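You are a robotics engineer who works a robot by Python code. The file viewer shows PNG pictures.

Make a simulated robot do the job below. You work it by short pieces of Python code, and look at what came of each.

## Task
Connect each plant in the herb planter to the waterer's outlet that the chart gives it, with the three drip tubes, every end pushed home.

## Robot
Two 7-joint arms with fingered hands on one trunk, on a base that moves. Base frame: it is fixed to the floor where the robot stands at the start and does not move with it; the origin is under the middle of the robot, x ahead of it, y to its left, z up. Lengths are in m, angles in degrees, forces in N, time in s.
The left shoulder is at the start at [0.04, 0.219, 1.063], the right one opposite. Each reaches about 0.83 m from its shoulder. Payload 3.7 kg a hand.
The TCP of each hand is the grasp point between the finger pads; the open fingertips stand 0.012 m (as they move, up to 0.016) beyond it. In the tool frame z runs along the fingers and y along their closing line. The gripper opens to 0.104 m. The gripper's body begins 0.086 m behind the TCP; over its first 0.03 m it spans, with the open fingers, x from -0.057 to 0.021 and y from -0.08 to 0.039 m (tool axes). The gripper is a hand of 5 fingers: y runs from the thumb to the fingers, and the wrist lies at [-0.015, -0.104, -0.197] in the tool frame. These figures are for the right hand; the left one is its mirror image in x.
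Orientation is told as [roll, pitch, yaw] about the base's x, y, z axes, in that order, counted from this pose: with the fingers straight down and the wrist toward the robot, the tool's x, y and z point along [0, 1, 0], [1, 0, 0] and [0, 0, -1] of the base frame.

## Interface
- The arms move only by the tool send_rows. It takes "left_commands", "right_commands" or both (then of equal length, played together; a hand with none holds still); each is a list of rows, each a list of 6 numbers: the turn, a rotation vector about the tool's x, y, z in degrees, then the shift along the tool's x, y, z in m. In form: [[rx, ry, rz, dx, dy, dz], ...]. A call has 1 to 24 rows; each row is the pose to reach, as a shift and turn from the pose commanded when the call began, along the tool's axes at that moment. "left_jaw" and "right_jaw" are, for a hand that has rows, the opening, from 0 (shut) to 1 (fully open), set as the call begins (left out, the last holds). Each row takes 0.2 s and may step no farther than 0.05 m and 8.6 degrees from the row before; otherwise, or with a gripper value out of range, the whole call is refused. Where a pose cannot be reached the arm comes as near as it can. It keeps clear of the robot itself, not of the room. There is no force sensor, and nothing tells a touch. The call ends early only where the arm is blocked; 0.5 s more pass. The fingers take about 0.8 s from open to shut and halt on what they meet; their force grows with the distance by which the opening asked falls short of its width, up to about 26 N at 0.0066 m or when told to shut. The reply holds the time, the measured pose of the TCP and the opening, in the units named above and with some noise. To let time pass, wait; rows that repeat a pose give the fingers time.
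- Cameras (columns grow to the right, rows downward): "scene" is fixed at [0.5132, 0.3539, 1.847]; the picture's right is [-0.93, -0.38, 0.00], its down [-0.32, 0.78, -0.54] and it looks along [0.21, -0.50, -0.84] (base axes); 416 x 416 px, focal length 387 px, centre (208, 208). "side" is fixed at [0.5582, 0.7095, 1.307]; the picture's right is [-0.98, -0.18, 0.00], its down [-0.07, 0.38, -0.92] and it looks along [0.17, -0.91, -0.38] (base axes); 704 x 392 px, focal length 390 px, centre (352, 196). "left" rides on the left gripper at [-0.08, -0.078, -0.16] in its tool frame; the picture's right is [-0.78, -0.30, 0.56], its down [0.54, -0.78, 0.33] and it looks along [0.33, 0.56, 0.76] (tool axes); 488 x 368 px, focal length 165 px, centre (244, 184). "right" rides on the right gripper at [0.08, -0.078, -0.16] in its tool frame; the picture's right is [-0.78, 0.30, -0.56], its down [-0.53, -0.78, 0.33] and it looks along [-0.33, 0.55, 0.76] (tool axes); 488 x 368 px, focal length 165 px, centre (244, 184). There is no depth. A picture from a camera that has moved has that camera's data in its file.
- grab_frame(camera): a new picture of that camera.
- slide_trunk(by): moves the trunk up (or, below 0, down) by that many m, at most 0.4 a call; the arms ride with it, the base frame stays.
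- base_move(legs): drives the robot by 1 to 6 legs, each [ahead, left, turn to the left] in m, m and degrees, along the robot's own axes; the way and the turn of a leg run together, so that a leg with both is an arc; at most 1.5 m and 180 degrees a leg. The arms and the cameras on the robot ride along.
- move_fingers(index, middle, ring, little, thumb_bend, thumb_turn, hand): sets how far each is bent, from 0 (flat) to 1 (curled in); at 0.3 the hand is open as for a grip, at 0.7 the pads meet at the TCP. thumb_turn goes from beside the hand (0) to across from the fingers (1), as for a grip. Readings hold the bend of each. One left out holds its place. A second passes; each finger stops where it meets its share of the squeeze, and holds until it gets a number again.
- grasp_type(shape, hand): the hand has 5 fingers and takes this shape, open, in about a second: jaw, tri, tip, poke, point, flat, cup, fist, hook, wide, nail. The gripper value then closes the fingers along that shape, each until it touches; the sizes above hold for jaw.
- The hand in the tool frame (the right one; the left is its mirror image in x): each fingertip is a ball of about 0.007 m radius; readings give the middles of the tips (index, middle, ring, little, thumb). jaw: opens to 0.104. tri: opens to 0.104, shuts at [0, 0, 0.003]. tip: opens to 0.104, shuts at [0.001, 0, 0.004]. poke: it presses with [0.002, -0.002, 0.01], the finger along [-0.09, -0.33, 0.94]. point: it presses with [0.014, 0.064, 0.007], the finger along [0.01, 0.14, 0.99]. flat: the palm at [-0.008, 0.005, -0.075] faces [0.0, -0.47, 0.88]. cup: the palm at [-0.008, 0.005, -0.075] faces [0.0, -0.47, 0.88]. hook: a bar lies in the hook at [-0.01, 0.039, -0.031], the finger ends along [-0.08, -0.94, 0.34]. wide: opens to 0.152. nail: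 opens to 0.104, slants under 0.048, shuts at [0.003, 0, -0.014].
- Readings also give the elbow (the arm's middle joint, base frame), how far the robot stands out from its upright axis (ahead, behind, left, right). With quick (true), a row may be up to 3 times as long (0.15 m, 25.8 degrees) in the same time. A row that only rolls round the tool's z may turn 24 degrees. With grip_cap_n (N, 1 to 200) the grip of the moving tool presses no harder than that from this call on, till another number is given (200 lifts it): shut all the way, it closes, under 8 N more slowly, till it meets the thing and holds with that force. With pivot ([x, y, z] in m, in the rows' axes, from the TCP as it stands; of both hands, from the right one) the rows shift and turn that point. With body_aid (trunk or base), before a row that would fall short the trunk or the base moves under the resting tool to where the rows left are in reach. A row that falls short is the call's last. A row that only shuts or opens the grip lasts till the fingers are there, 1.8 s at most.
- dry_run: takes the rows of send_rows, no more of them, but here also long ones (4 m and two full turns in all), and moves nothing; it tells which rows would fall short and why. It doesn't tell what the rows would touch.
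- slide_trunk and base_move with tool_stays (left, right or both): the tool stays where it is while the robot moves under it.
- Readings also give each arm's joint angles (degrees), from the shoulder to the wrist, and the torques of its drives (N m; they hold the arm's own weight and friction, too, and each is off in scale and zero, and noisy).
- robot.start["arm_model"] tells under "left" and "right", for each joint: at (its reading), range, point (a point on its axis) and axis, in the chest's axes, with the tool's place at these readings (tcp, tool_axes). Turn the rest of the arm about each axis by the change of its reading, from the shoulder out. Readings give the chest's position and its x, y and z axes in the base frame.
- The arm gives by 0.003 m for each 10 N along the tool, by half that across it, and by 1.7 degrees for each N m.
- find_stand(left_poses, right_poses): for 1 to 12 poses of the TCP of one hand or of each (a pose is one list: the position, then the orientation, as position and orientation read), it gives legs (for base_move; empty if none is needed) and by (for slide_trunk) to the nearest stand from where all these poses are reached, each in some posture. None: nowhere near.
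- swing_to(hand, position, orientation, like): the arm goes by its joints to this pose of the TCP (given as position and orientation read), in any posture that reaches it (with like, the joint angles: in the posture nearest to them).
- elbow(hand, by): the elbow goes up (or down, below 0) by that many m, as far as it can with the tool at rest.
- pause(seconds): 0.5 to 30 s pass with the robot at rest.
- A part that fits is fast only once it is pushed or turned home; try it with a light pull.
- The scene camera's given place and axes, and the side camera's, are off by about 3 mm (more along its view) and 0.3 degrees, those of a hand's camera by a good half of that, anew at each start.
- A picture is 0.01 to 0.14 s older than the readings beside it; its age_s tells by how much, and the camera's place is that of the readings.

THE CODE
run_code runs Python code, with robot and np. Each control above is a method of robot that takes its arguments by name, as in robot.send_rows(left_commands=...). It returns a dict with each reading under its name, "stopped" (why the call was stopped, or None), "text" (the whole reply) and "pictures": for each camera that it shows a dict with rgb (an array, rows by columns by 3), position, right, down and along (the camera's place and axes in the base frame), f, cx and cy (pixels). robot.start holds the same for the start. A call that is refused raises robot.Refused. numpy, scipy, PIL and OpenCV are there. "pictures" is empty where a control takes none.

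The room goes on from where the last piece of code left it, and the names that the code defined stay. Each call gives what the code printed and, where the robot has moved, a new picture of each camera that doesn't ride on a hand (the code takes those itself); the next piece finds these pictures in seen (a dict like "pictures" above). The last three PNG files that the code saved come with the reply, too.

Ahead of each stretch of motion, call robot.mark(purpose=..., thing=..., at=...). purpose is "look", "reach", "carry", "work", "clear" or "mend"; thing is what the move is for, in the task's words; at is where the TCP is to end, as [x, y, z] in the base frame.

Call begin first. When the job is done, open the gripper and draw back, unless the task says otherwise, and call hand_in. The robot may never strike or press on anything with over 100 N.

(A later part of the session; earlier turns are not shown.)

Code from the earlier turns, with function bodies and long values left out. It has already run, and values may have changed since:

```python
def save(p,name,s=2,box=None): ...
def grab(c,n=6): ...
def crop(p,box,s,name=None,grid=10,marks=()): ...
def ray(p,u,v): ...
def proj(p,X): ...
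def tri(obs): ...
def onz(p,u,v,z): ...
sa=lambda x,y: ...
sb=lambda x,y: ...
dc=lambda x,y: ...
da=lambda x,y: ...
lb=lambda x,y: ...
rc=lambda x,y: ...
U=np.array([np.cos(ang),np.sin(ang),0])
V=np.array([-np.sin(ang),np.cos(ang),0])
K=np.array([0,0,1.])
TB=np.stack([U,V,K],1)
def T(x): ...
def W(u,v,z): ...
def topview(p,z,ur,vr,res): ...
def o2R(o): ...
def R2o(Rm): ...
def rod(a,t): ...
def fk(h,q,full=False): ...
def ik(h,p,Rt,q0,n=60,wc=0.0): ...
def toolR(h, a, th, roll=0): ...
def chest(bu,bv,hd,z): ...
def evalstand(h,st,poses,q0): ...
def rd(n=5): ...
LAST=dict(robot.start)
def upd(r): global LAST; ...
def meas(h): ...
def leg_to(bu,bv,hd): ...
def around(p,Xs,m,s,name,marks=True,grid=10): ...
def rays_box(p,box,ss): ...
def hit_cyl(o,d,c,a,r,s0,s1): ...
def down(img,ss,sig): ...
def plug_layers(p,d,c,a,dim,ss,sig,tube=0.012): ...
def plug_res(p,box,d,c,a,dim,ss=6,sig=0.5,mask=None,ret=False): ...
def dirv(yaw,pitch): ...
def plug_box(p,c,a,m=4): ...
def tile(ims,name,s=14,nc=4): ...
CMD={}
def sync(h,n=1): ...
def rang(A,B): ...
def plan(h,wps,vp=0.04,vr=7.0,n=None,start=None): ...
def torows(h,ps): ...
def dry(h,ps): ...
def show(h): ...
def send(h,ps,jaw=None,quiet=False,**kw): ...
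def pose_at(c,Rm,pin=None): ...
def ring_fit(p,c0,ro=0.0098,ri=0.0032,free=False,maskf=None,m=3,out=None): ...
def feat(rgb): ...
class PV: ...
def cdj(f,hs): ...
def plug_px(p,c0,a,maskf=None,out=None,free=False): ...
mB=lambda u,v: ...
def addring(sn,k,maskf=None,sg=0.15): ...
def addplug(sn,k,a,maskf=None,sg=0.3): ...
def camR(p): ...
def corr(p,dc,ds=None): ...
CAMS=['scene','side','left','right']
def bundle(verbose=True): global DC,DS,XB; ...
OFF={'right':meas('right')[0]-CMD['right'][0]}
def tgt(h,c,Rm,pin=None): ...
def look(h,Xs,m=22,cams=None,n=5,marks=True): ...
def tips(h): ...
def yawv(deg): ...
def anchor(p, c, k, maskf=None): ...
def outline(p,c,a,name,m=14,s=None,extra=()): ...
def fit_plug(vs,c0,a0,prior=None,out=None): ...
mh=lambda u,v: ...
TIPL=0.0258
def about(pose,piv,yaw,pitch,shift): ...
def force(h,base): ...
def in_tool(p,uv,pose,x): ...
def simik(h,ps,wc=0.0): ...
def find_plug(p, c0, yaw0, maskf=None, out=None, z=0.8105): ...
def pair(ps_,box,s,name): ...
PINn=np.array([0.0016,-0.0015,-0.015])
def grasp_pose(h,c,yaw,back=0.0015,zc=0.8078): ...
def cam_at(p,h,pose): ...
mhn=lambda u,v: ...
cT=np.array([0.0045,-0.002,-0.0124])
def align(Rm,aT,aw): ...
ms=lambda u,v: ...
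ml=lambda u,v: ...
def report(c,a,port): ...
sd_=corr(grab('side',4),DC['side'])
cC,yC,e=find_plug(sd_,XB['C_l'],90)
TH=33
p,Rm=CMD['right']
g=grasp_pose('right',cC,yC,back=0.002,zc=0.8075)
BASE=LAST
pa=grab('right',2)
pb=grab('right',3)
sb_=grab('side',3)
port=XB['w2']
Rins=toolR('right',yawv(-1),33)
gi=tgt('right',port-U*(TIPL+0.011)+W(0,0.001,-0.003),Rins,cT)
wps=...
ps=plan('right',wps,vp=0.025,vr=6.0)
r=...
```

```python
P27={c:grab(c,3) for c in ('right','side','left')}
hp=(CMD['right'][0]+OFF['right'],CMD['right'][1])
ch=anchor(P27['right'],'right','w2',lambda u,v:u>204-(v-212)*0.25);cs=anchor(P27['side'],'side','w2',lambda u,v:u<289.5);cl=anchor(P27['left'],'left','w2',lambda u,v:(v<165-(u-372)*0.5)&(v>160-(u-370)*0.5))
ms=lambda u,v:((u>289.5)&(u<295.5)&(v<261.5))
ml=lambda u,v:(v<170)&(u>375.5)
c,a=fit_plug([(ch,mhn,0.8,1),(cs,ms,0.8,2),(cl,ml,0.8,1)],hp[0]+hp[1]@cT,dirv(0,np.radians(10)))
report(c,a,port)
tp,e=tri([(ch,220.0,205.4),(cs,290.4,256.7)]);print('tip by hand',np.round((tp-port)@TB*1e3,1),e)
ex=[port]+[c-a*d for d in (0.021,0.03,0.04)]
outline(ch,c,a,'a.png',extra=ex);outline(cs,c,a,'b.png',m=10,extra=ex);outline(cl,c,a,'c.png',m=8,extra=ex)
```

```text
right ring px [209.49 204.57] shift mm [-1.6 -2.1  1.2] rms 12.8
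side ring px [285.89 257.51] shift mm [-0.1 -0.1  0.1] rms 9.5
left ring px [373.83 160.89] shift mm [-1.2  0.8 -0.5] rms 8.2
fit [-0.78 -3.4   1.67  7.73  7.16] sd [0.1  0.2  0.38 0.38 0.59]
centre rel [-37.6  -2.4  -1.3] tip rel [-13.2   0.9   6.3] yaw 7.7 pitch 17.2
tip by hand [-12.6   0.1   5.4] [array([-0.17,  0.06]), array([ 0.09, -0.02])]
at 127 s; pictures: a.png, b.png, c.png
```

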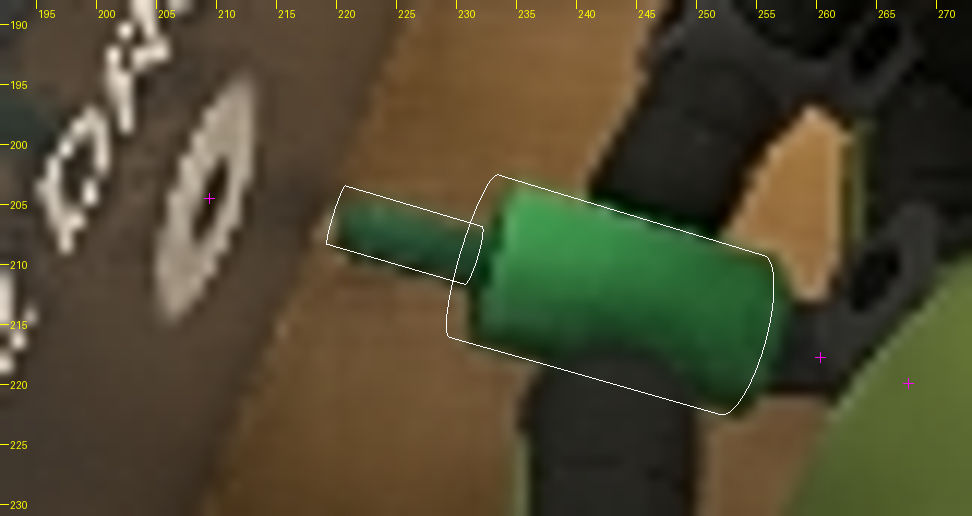

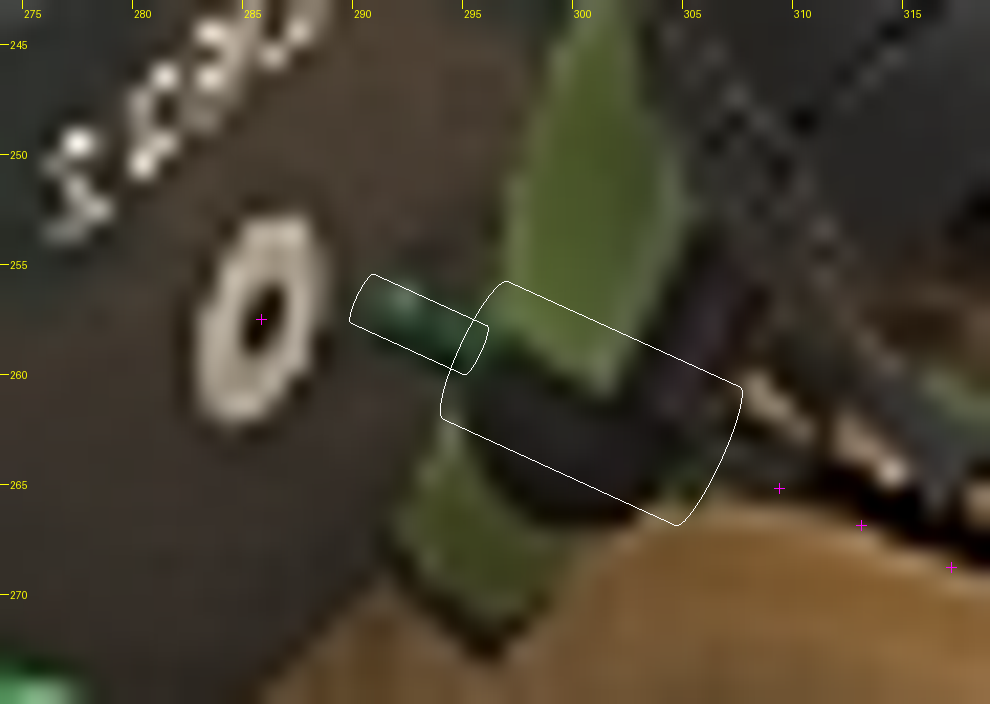

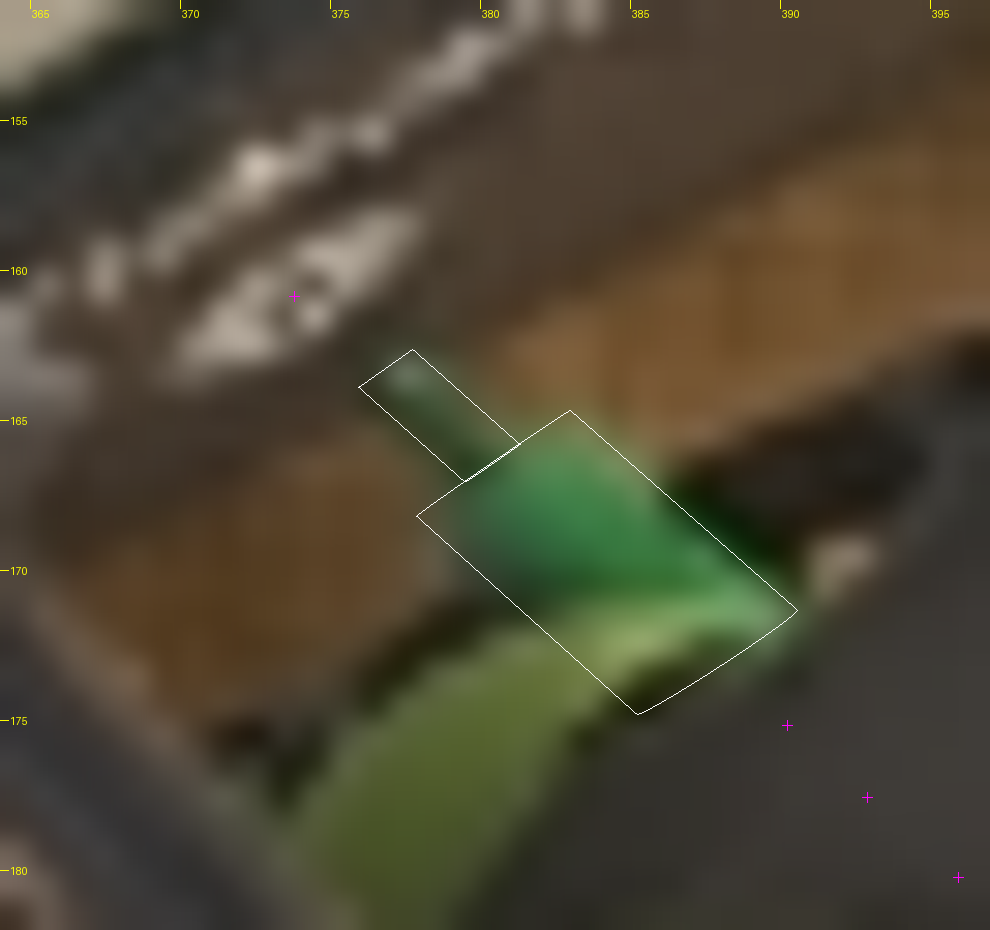

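```python
tipw=port+W(-0.0127,0.0004,0.0056)
g=about(CMD['right'],tipw,-3,0,W(0.0097,-0.0004,-0.0052))
r=send('right',plan('right',[g],n=3))
P28={c:grab(c,3) for c in ('right','side','left')}
crop(P28['right'],(200,186,270,232),14,'a.png',5);crop(P28['side'],(275,245,320,275),22,'b.png',5,marks=[(285.89,257.5)]);crop(P28['left'],(364,150,394,180),24,'c.png',5)
```

```text
right t 128.3 tcp [0.7859 0.2122 0.8278] meas-cmd mm [-0.8  1.1  1.1] rot [-0.11 -0.09  0.1 ] w 0.0078 stopped None
   tips [0.0042, 0.01, -0.0123] [0.0023, -0.0137, -0.0146] bend [0.74, 1.0, 1.0, 1.0, 0.5, 1.0] 
   q [89.2, 30.3, -102.9, 89.4, -132.9, 100.4, -14.2] tq [15.71, -0.21, 5.54, -0.68, -0.74, 0.3, -0.01] elbow [0.5089 0.0906 1.0527] chest [0.1858 0.4512 1.0612]
at 128 s; pictures: scene, side, a.png, b.png, c.png
```

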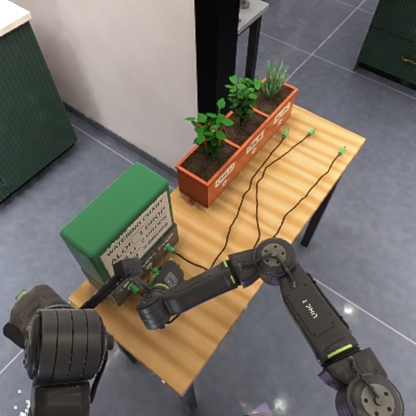

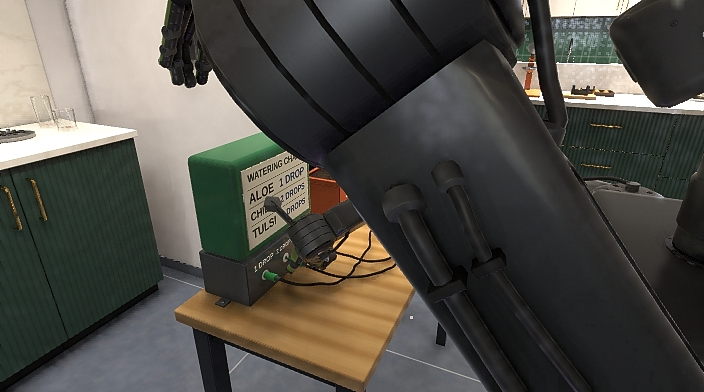

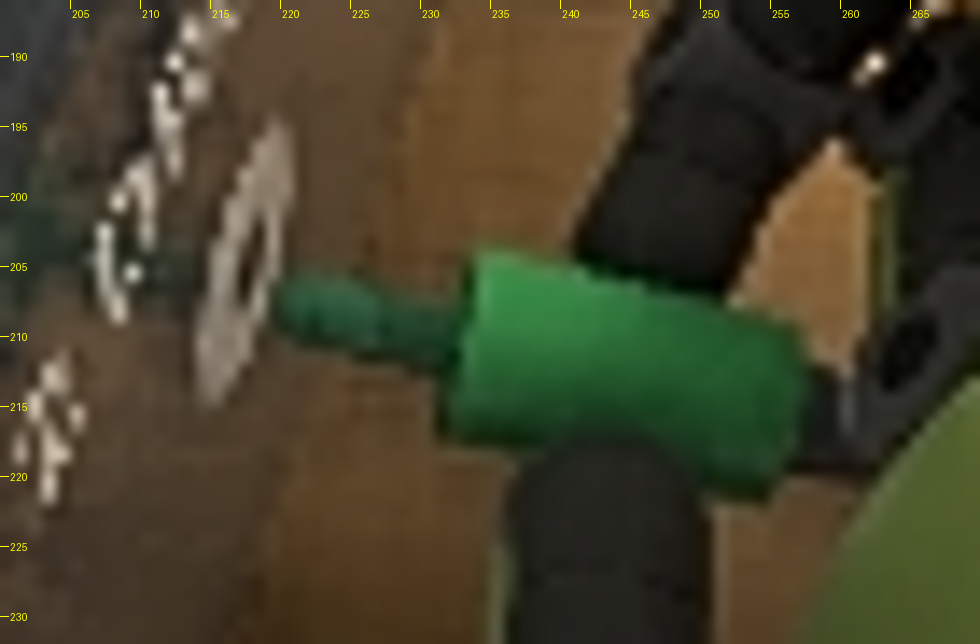

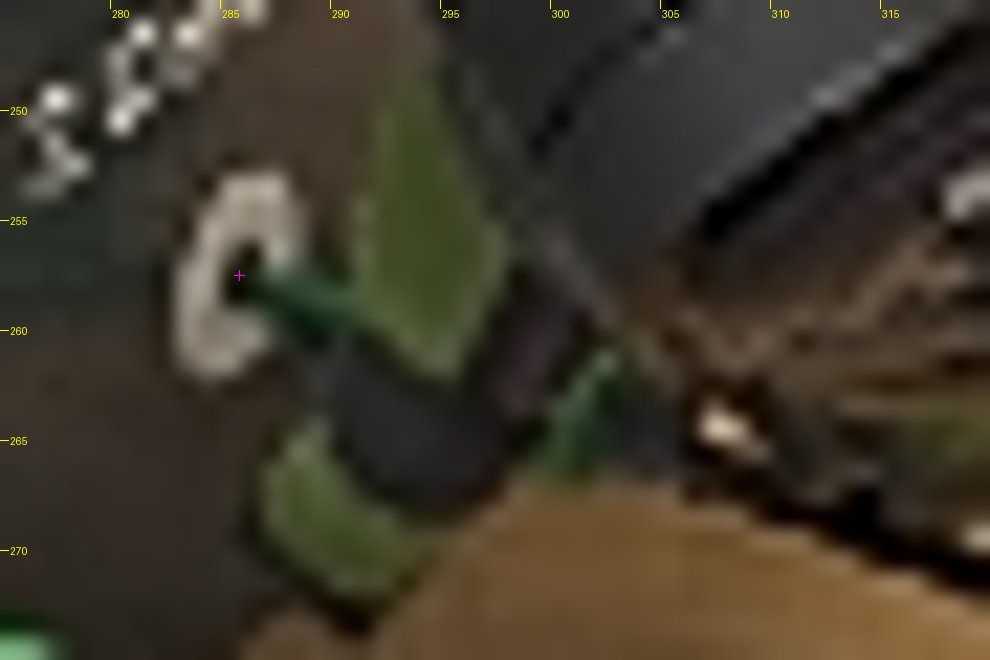

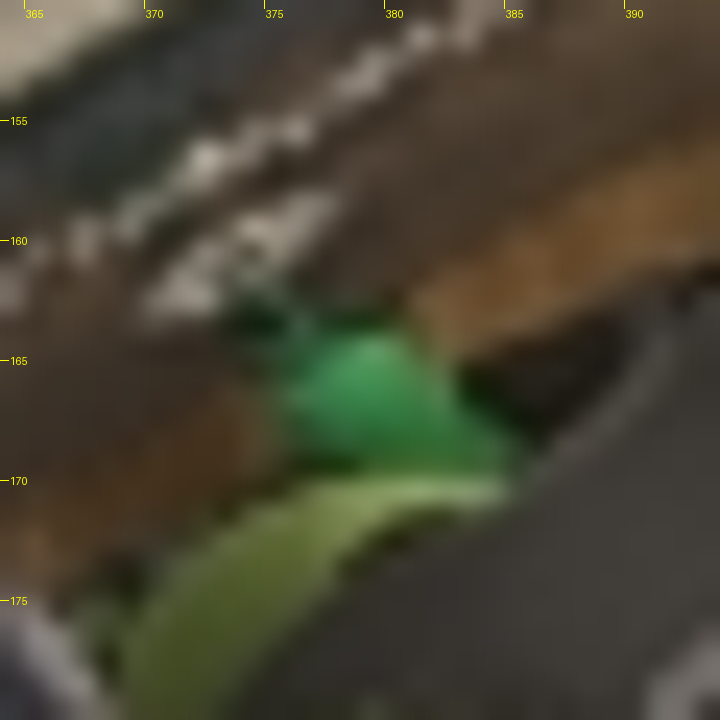

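```python
def anchor_px(p,c,k,px):
    p=corr(p,DC[c]);q=dict(p,position=p['position'].copy())
    for _ in range(2):
        d=proj(q,XB[k])-np.array(px);mm=((XB[k]-q['position'])@q['along'])/q['f'];q['position']=q['position']+(q['right']*d[0]+q['down']*d[1])*mm
    return q
ch=anchor_px(P28['right'],'right','w2',(217.6,204.8));cs=anchor_px(P28['side'],'side','w2',(285.89,257.5))
tp,e=tri([(ch,219.4,207.6),(cs,286.4,257.8)]);print('tip',np.round((tp-port)@TB*1e3,1),e)
rr,e=tri([(ch,261,216.3),(cs,305.8,265.2)]);print('collar end',np.round((rr-port)@TB*1e3,1),e)
a=(tp-rr)/np.linalg.norm(tp-rr);report(tp-a*TIPL,a,port)
d=(tp-port)@TB
p,Rm=CMD['right']
r=send('right',[(p+W(0.0003,-d[1],0.0002-d[2]),Rm)])
P29={c:grab(c,3) for c in ('right','side')}
crop(P29['right'],(200,186,270,232),14,'a.png',5);crop(P29['side'],(275,245,320,275),22,'b.png',5,marks=[(285.89,257.5)])
```

```text
tip [-3.6  3.4  2. ] [array([ 0.21, -0.1 ]), array([-0.11,  0.03])]
collar end [-48.6  -3.2  -9.1] [array([ 0.4, -0.3]), array([-0.22,  0.12])]
centre rel [-28.4  -0.2  -4.1] tip rel [-3.6  3.4  2. ] yaw 8.4 pitch 13.7
right t 128.7 tcp [0.7869 0.2086 0.8258] meas-cmd mm [-0.   1.   0.9] rot [-0.2   0.01  0.1 ] w 0.0078 stopped None
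   tips [0.0042, 0.01, -0.0123] [0.0023, -0.0137, -0.0146] bend [0.74, 1.0, 1.0, 1.0, 0.5, 1.0] 
   q [89.1, 30.7, -103.0, 89.4, -133.1, 100.0, -14.4] tq [15.82, 0.39, 5.68, -0.29, -0.72, 0.32, 0.01] elbow [0.5091 0.0872 1.0539] chest [0.1858 0.4511 1.0612]
at 129 s; pictures: scene, side, a.png, b.png
```

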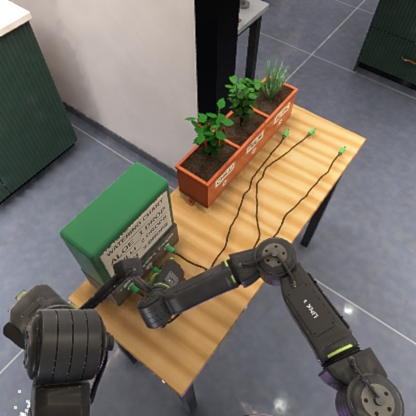

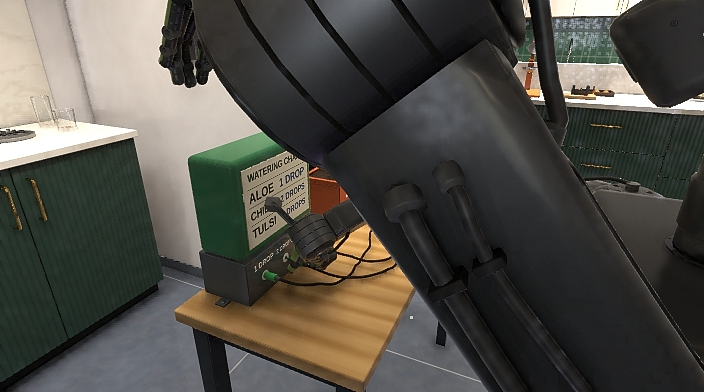

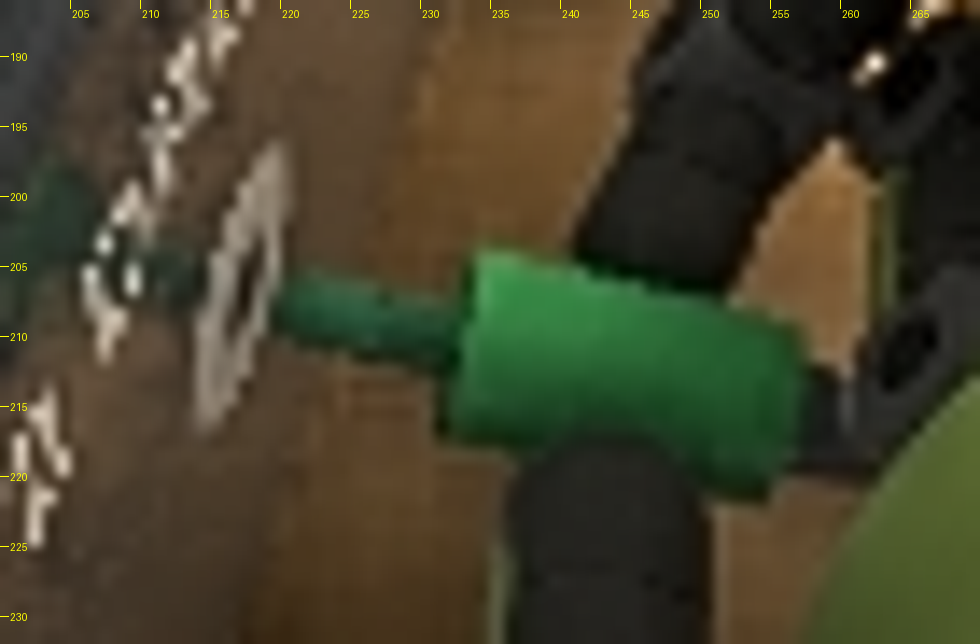

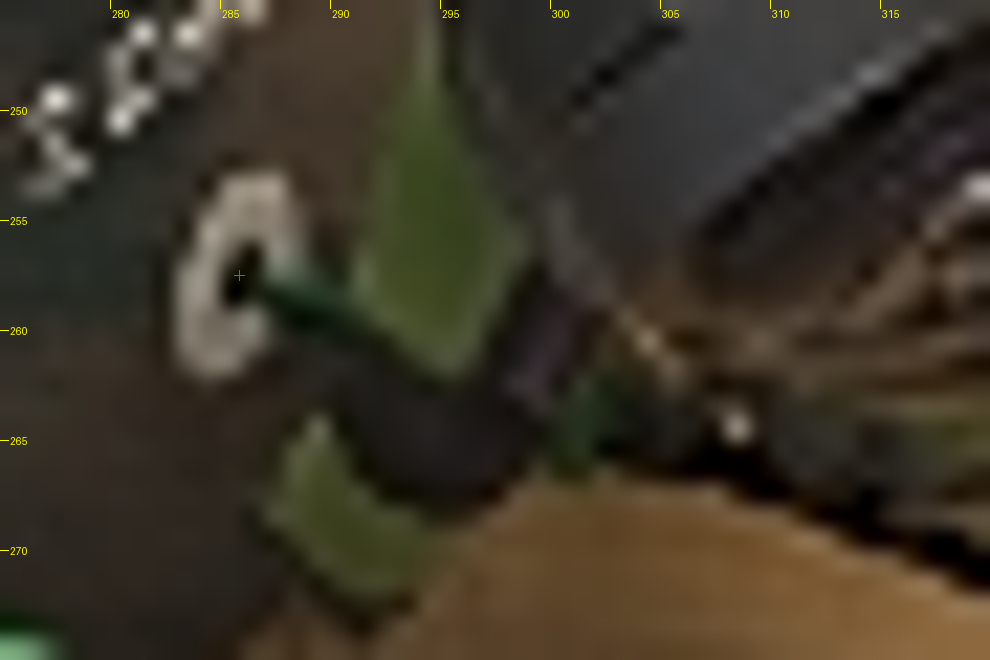

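```python
BASE=LAST
p,Rm=CMD['right'];pv_=p+Rm@cT
robot.mark(purpose='work',thing='push the tube end into the 2 drops outlet',at=(p+U*0.018).round(3).tolist())
ps=[about((p,Rm),pv_,0,pt,W(du,dv,dz)) for du,dv,dz,pt in ((0.003,-0.0002,0,0),(0.0055,0,0.0003,0),(0.0068,0.001,0.002,0.5),(0.0078,0.0023,0.004,1),(0.0087,0.0034,0.0058,1.5))]
r=send('right',ps);print('force',force('right',BASE))
P30={c:grab(c,3) for c in ('right','side')}
crop(P30['right'],(200,186,270,232),14,'a.png',5);crop(P30['side'],(275,245,320,275),22,'b.png',5,marks=[proj(cs,port-U*d) for d in (0,0.035,0.043,0.055)])
```

```text
right t 130.3 tcp [0.7962 0.2125 0.8312] meas-cmd mm [0.2 1.5 0.4] rot [-0.1  0.   0.1] w 0.0071 stopped None
   tips [0.0042, 0.01, -0.0123] [0.0011, -0.013, -0.0152] bend [0.74, 1.0, 1.0, 1.0, 0.5, 1.0] 
   q [89.3, 29.8, -102.9, 87.9, -133.8, 99.4, -14.2] tq [17.41, -0.01, 6.18, -0.12, -0.98, 0.02, 0.03] elbow [0.5088 0.0938 1.055 ] chest [0.1858 0.4511 1.0612]
force [1.  1.2 1.2]
at 131 s; pictures: scene, side, a.png, b.png
```

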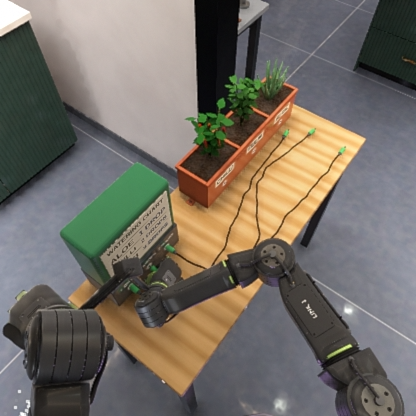

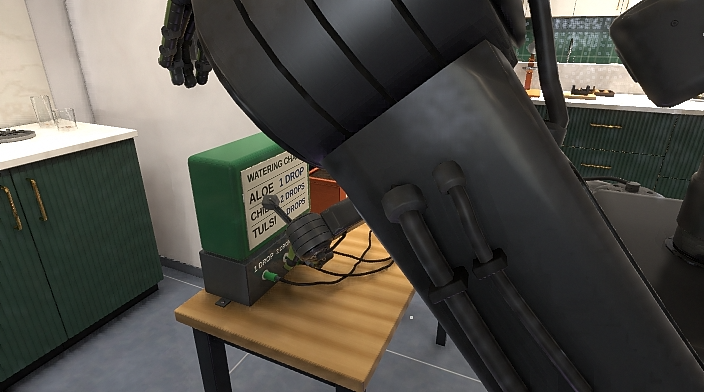

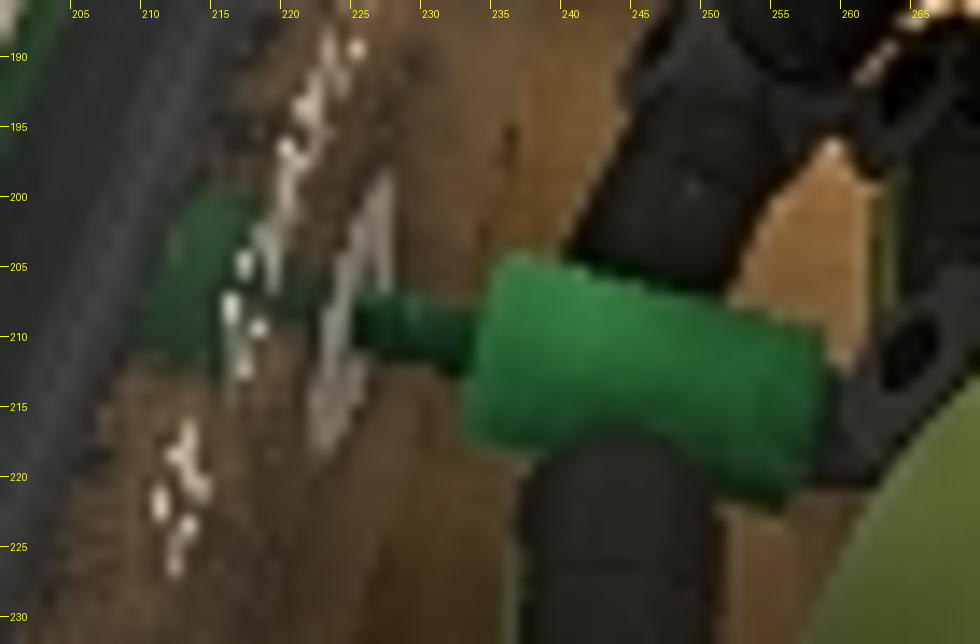

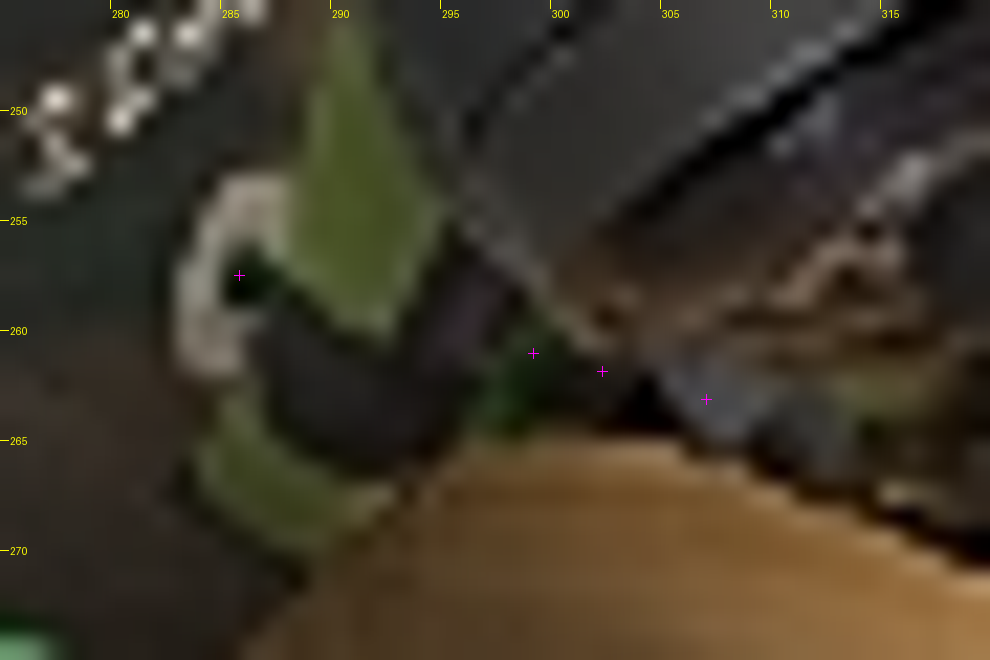

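```python
p,Rm=CMD['right']
r=send('right',[(p+U*d+K*min(0.001,d/4)+V*min(0.0005,d/8),Rm) for d in (0.002,0.005,0.008,0.011,0.014,0.016)],grip_cap_n=200);print('force',force('right',BASE))
P31={c:grab(c,3) for c in ('right','side')}
crop(P31['right'],(200,186,270,262),13,'a.png',5);crop(P31['side'],(255,185,325,275),12,'b.png',5)
```

```text
right t 132.2 tcp [0.8044 0.2108 0.833 ] meas-cmd mm [-7.5 -0.8  1.2] rot [-0.18  0.31 -0.1 ] w 0.0064 stopped None
   tips [0.0042, 0.01, -0.0123] [-0.0009, -0.013, -0.016] bend [0.75, 1.0, 1.0, 1.0, 0.5, 1.0] 
   q [89.2, 28.4, -102.9, 84.3, -133.6, 98.2, -15.9] tq [21.68, -1.71, 8.31, -3.41, -3.43, -2.46, 0.3] elbow [0.5123 0.1012 1.0518] chest [0.1832 0.4512 1.0614]
force [19.5  2.4  0. ]
at 132 s; pictures: scene, side, a.png, b.png
```

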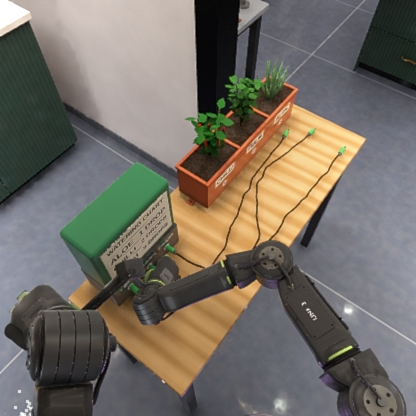

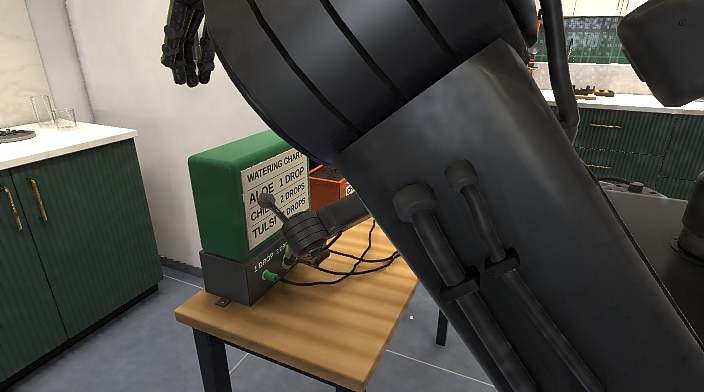

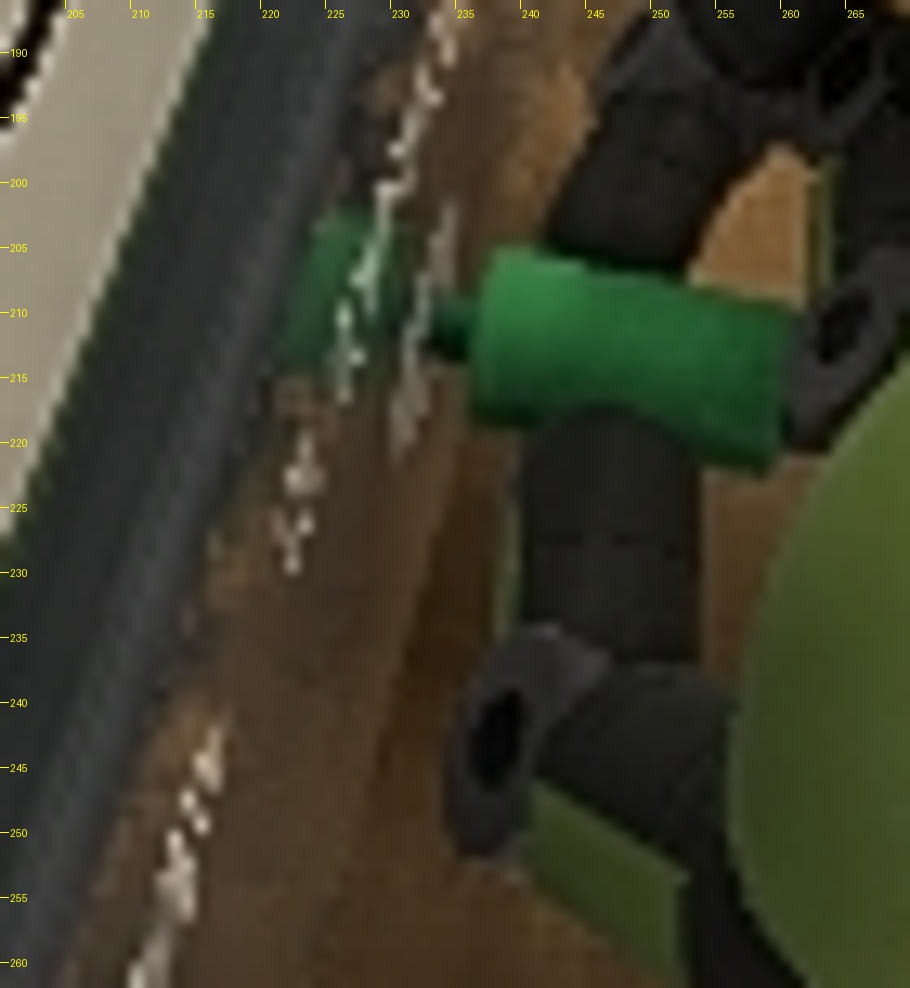

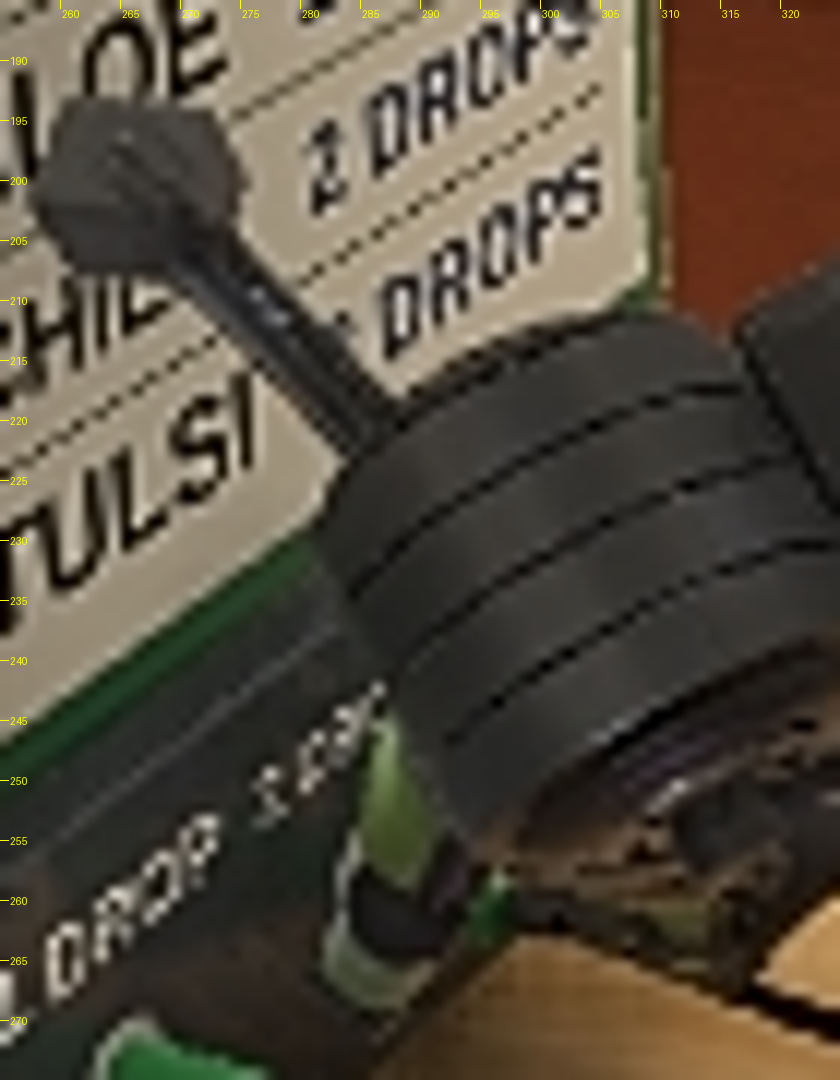

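```python
ch=anchor_px(P31['right'],'right','w2',(232.6,211.3));print([proj(ch,port-U*d).round(1) for d in (0.004,0.030)])
p,Rm=CMD['right']
r=send('right',[(p+W(0,0.0015,0),Rm),(p+W(0.001,0.003,0),Rm),(p+W(0.0025,0.003,0),Rm)]);print('force',force('right',BASE))
P32={c:grab(c,3) for c in ('right','side')}
crop(P32['right'],(200,186,270,262),13,'a.png',5)
```

```text
[array([236.2, 212.1]), array([259.9, 217.3])]
right t 133.0 tcp [0.807  0.2122 0.8314] meas-cmd mm [-7.5 -2.4 -0.4] rot [-0.29  0.22 -0.4 ] w 0.0066 stopped None
   tips [0.0042, 0.01, -0.0123] [0.0, -0.012, -0.0165] bend [0.74, 1.0, 1.0, 1.0, 0.5, 1.0] 
   q [89.2, 27.8, -102.8, 83.2, -133.6, 98.1, -16.2] tq [20.64, -3.84, 8.44, -1.76, -2.94, -2.62, 0.2] elbow [0.5146 0.1036 1.051 ] chest [0.1831 0.4498 1.0618]
force [16.6  5.3  0.4]
at 133 s; pictures: scene, side, a.png
```

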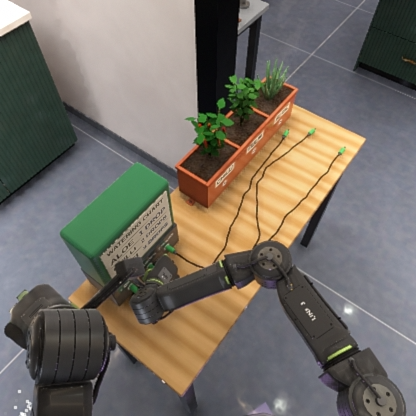

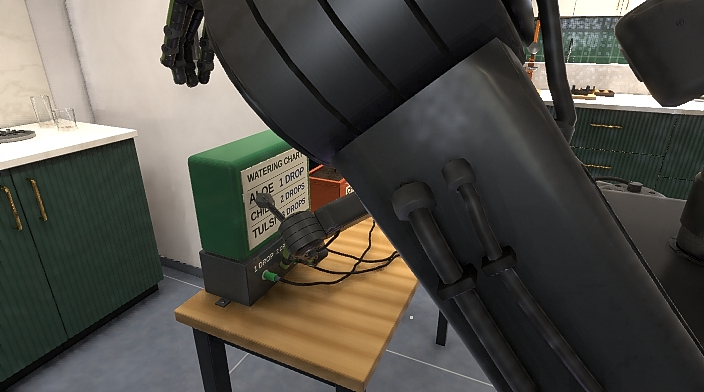

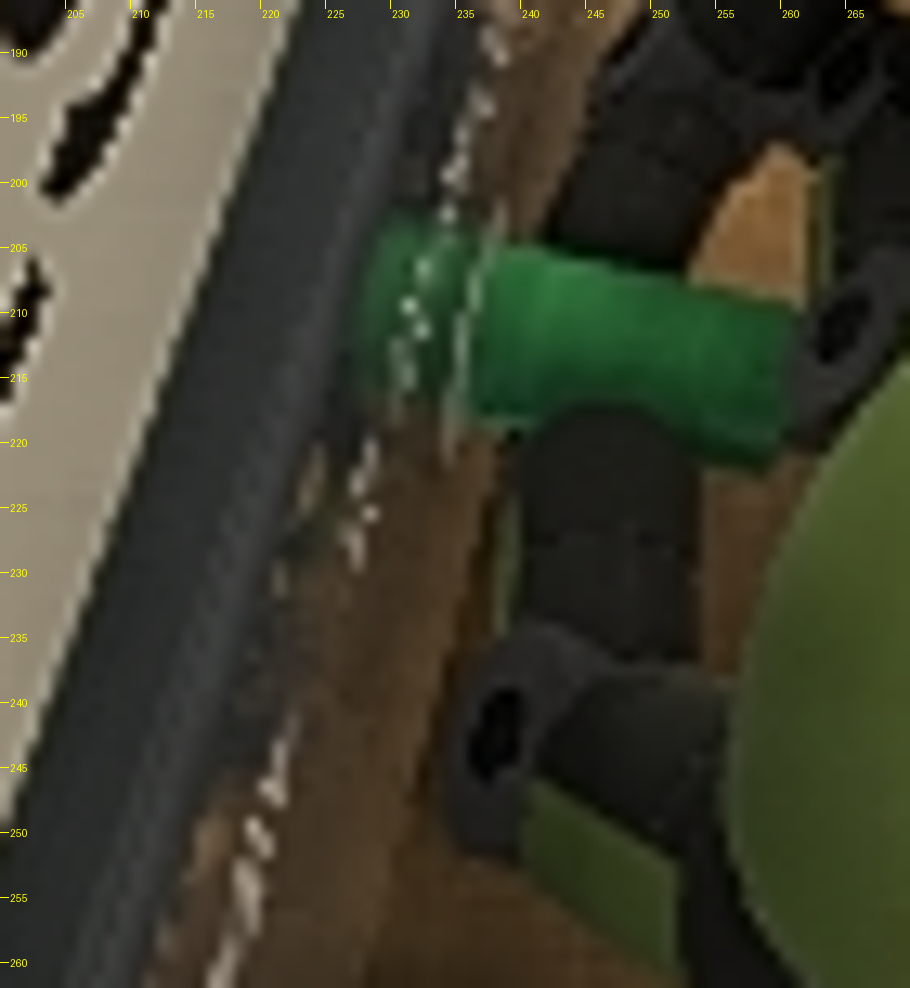

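```python
p,Rm=CMD['right']
robot.mark(purpose='work',thing='press and light pull on the tube end in the 2 drops outlet',at=(p-U*0.01).round(3).tolist())
r=send('right',[(p+W(d,dv,0),Rm) for d,dv in ((0.001,-0.0015),(0.001,-0.002),(-0.003,-0.0025),(-0.007,-0.0028),(-0.0105,-0.003))]);print('force',force('right',BASE))
pb=grab('right',3);crop(pb,(200,186,270,232),14,'a.png',5)
```

```text
right t 134.5 tcp [0.806  0.2116 0.8318] meas-cmd mm [2. 0. 0.] rot [-0. -0. -0.] w 0.0058 stopped None
   tips [0.0042, 0.01, -0.0123] [-0.0004, -0.0131, -0.015] bend [0.74, 1.0, 1.0, 1.0, 0.5, 1.0] 
   q [89.4, 28.9, -102.8, 85.3, -133.8, 98.4, -15.5] tq [16.97, -1.0, 6.12, 0.53, -0.45, 0.3, -0.05] elbow [0.5145 0.098  1.0543] chest [0.1873 0.4525 1.0611]
force [-2.7  2.2  1.9]
at 134 s; pictures: scene, side, a.png
```

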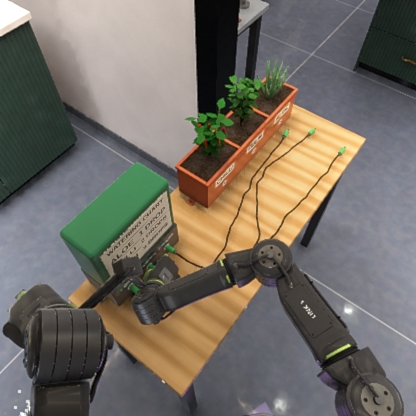

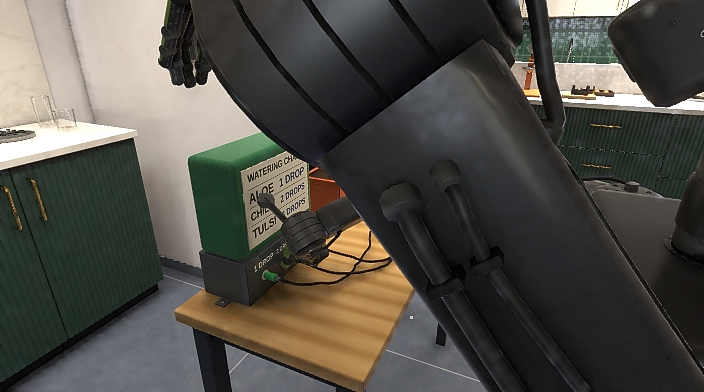

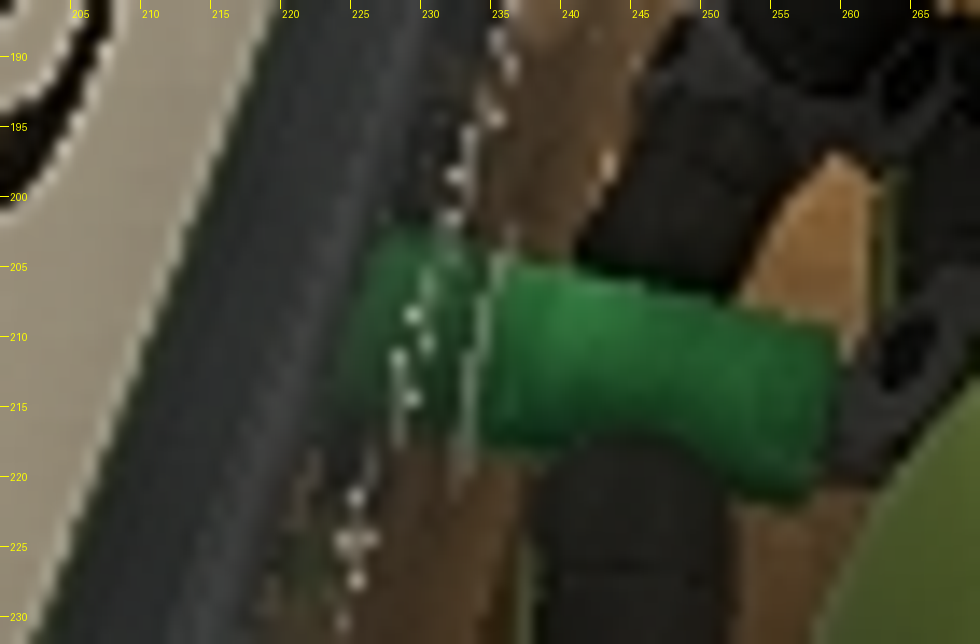

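```python
p,Rm=CMD['right']
Rpark=o2R([0,0,-14.8+30])
wps=[(p+W(-0.012,0,0.035),Rm),(W(0.71,0.20,0.92),toolR('right',yawv(35),28)),(W(0.60,0.17,0.96),toolR('right',yawv(95),10))]
ps=[(p+U*0.002,Rm)]*2+plan('right',wps,vp=0.035,vr=7.5)
r=dry('right',ps)
if 'every row is in reach' in r['text']:
    robot.mark(purpose='clear',thing='right hand from the waterer',at=wps[-1][0].round(3).tolist())
    r=send('right',ps,jaw=0.27)
    P33={c:grab(c,6) for c in CAMS};C33={c:corr(P33[c],DC[c]) for c in CAMS}
    crop(C33['scene'],(170,90,380,280),5.5,'a.png');around(C33['right'],[XB['w1'],XB['w3'],XB['w2']-U*0.1],30,None,'b.png',marks=False);around(C33['left'],[XB['w1'],XB['w3'],XB['w2']-U*0.1],20,None,'c.png',marks=False)
```

```text
22 rows; every row is in reach
right fingertips at the last pose, as now bent (base frame): [[0.633, 0.012, 0.974], [0.618, -0.006, 1.016], [0.613, -0.023, 1.021], [0.61, -0.035, 1.024], [0.61, 0.012, 0.975]]
right t 139.1 tcp [0.5981 0.1705 0.9611] meas-cmd mm [-1.9  0.5  1.1] rot [ 0.21 -0.08  0.1 ] w 0.0287 stopped None
   tips [0.0026, 0.0219, -0.0136] [0.002, -0.0219, -0.0145] bend [0.7, 0.93, 0.95, 0.96, 0.5, 1.0] 
   q [110.7, 82.0, -93.0, 126.7, -95.5, 68.4, -133.8] tq [7.4, -3.08, 6.12, -1.75, -0.21, -0.84, 0.01] elbow [ 0.2859 -0.0776  1.0883] chest [0.185  0.4513 1.0644]
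b.png (183, 96, 296, 204) 9.734513274336283
c.png (329, 126, 420, 207) 12.087912087912088
at 139 s; pictures: scene, side, a.png, b.png, c.png
```

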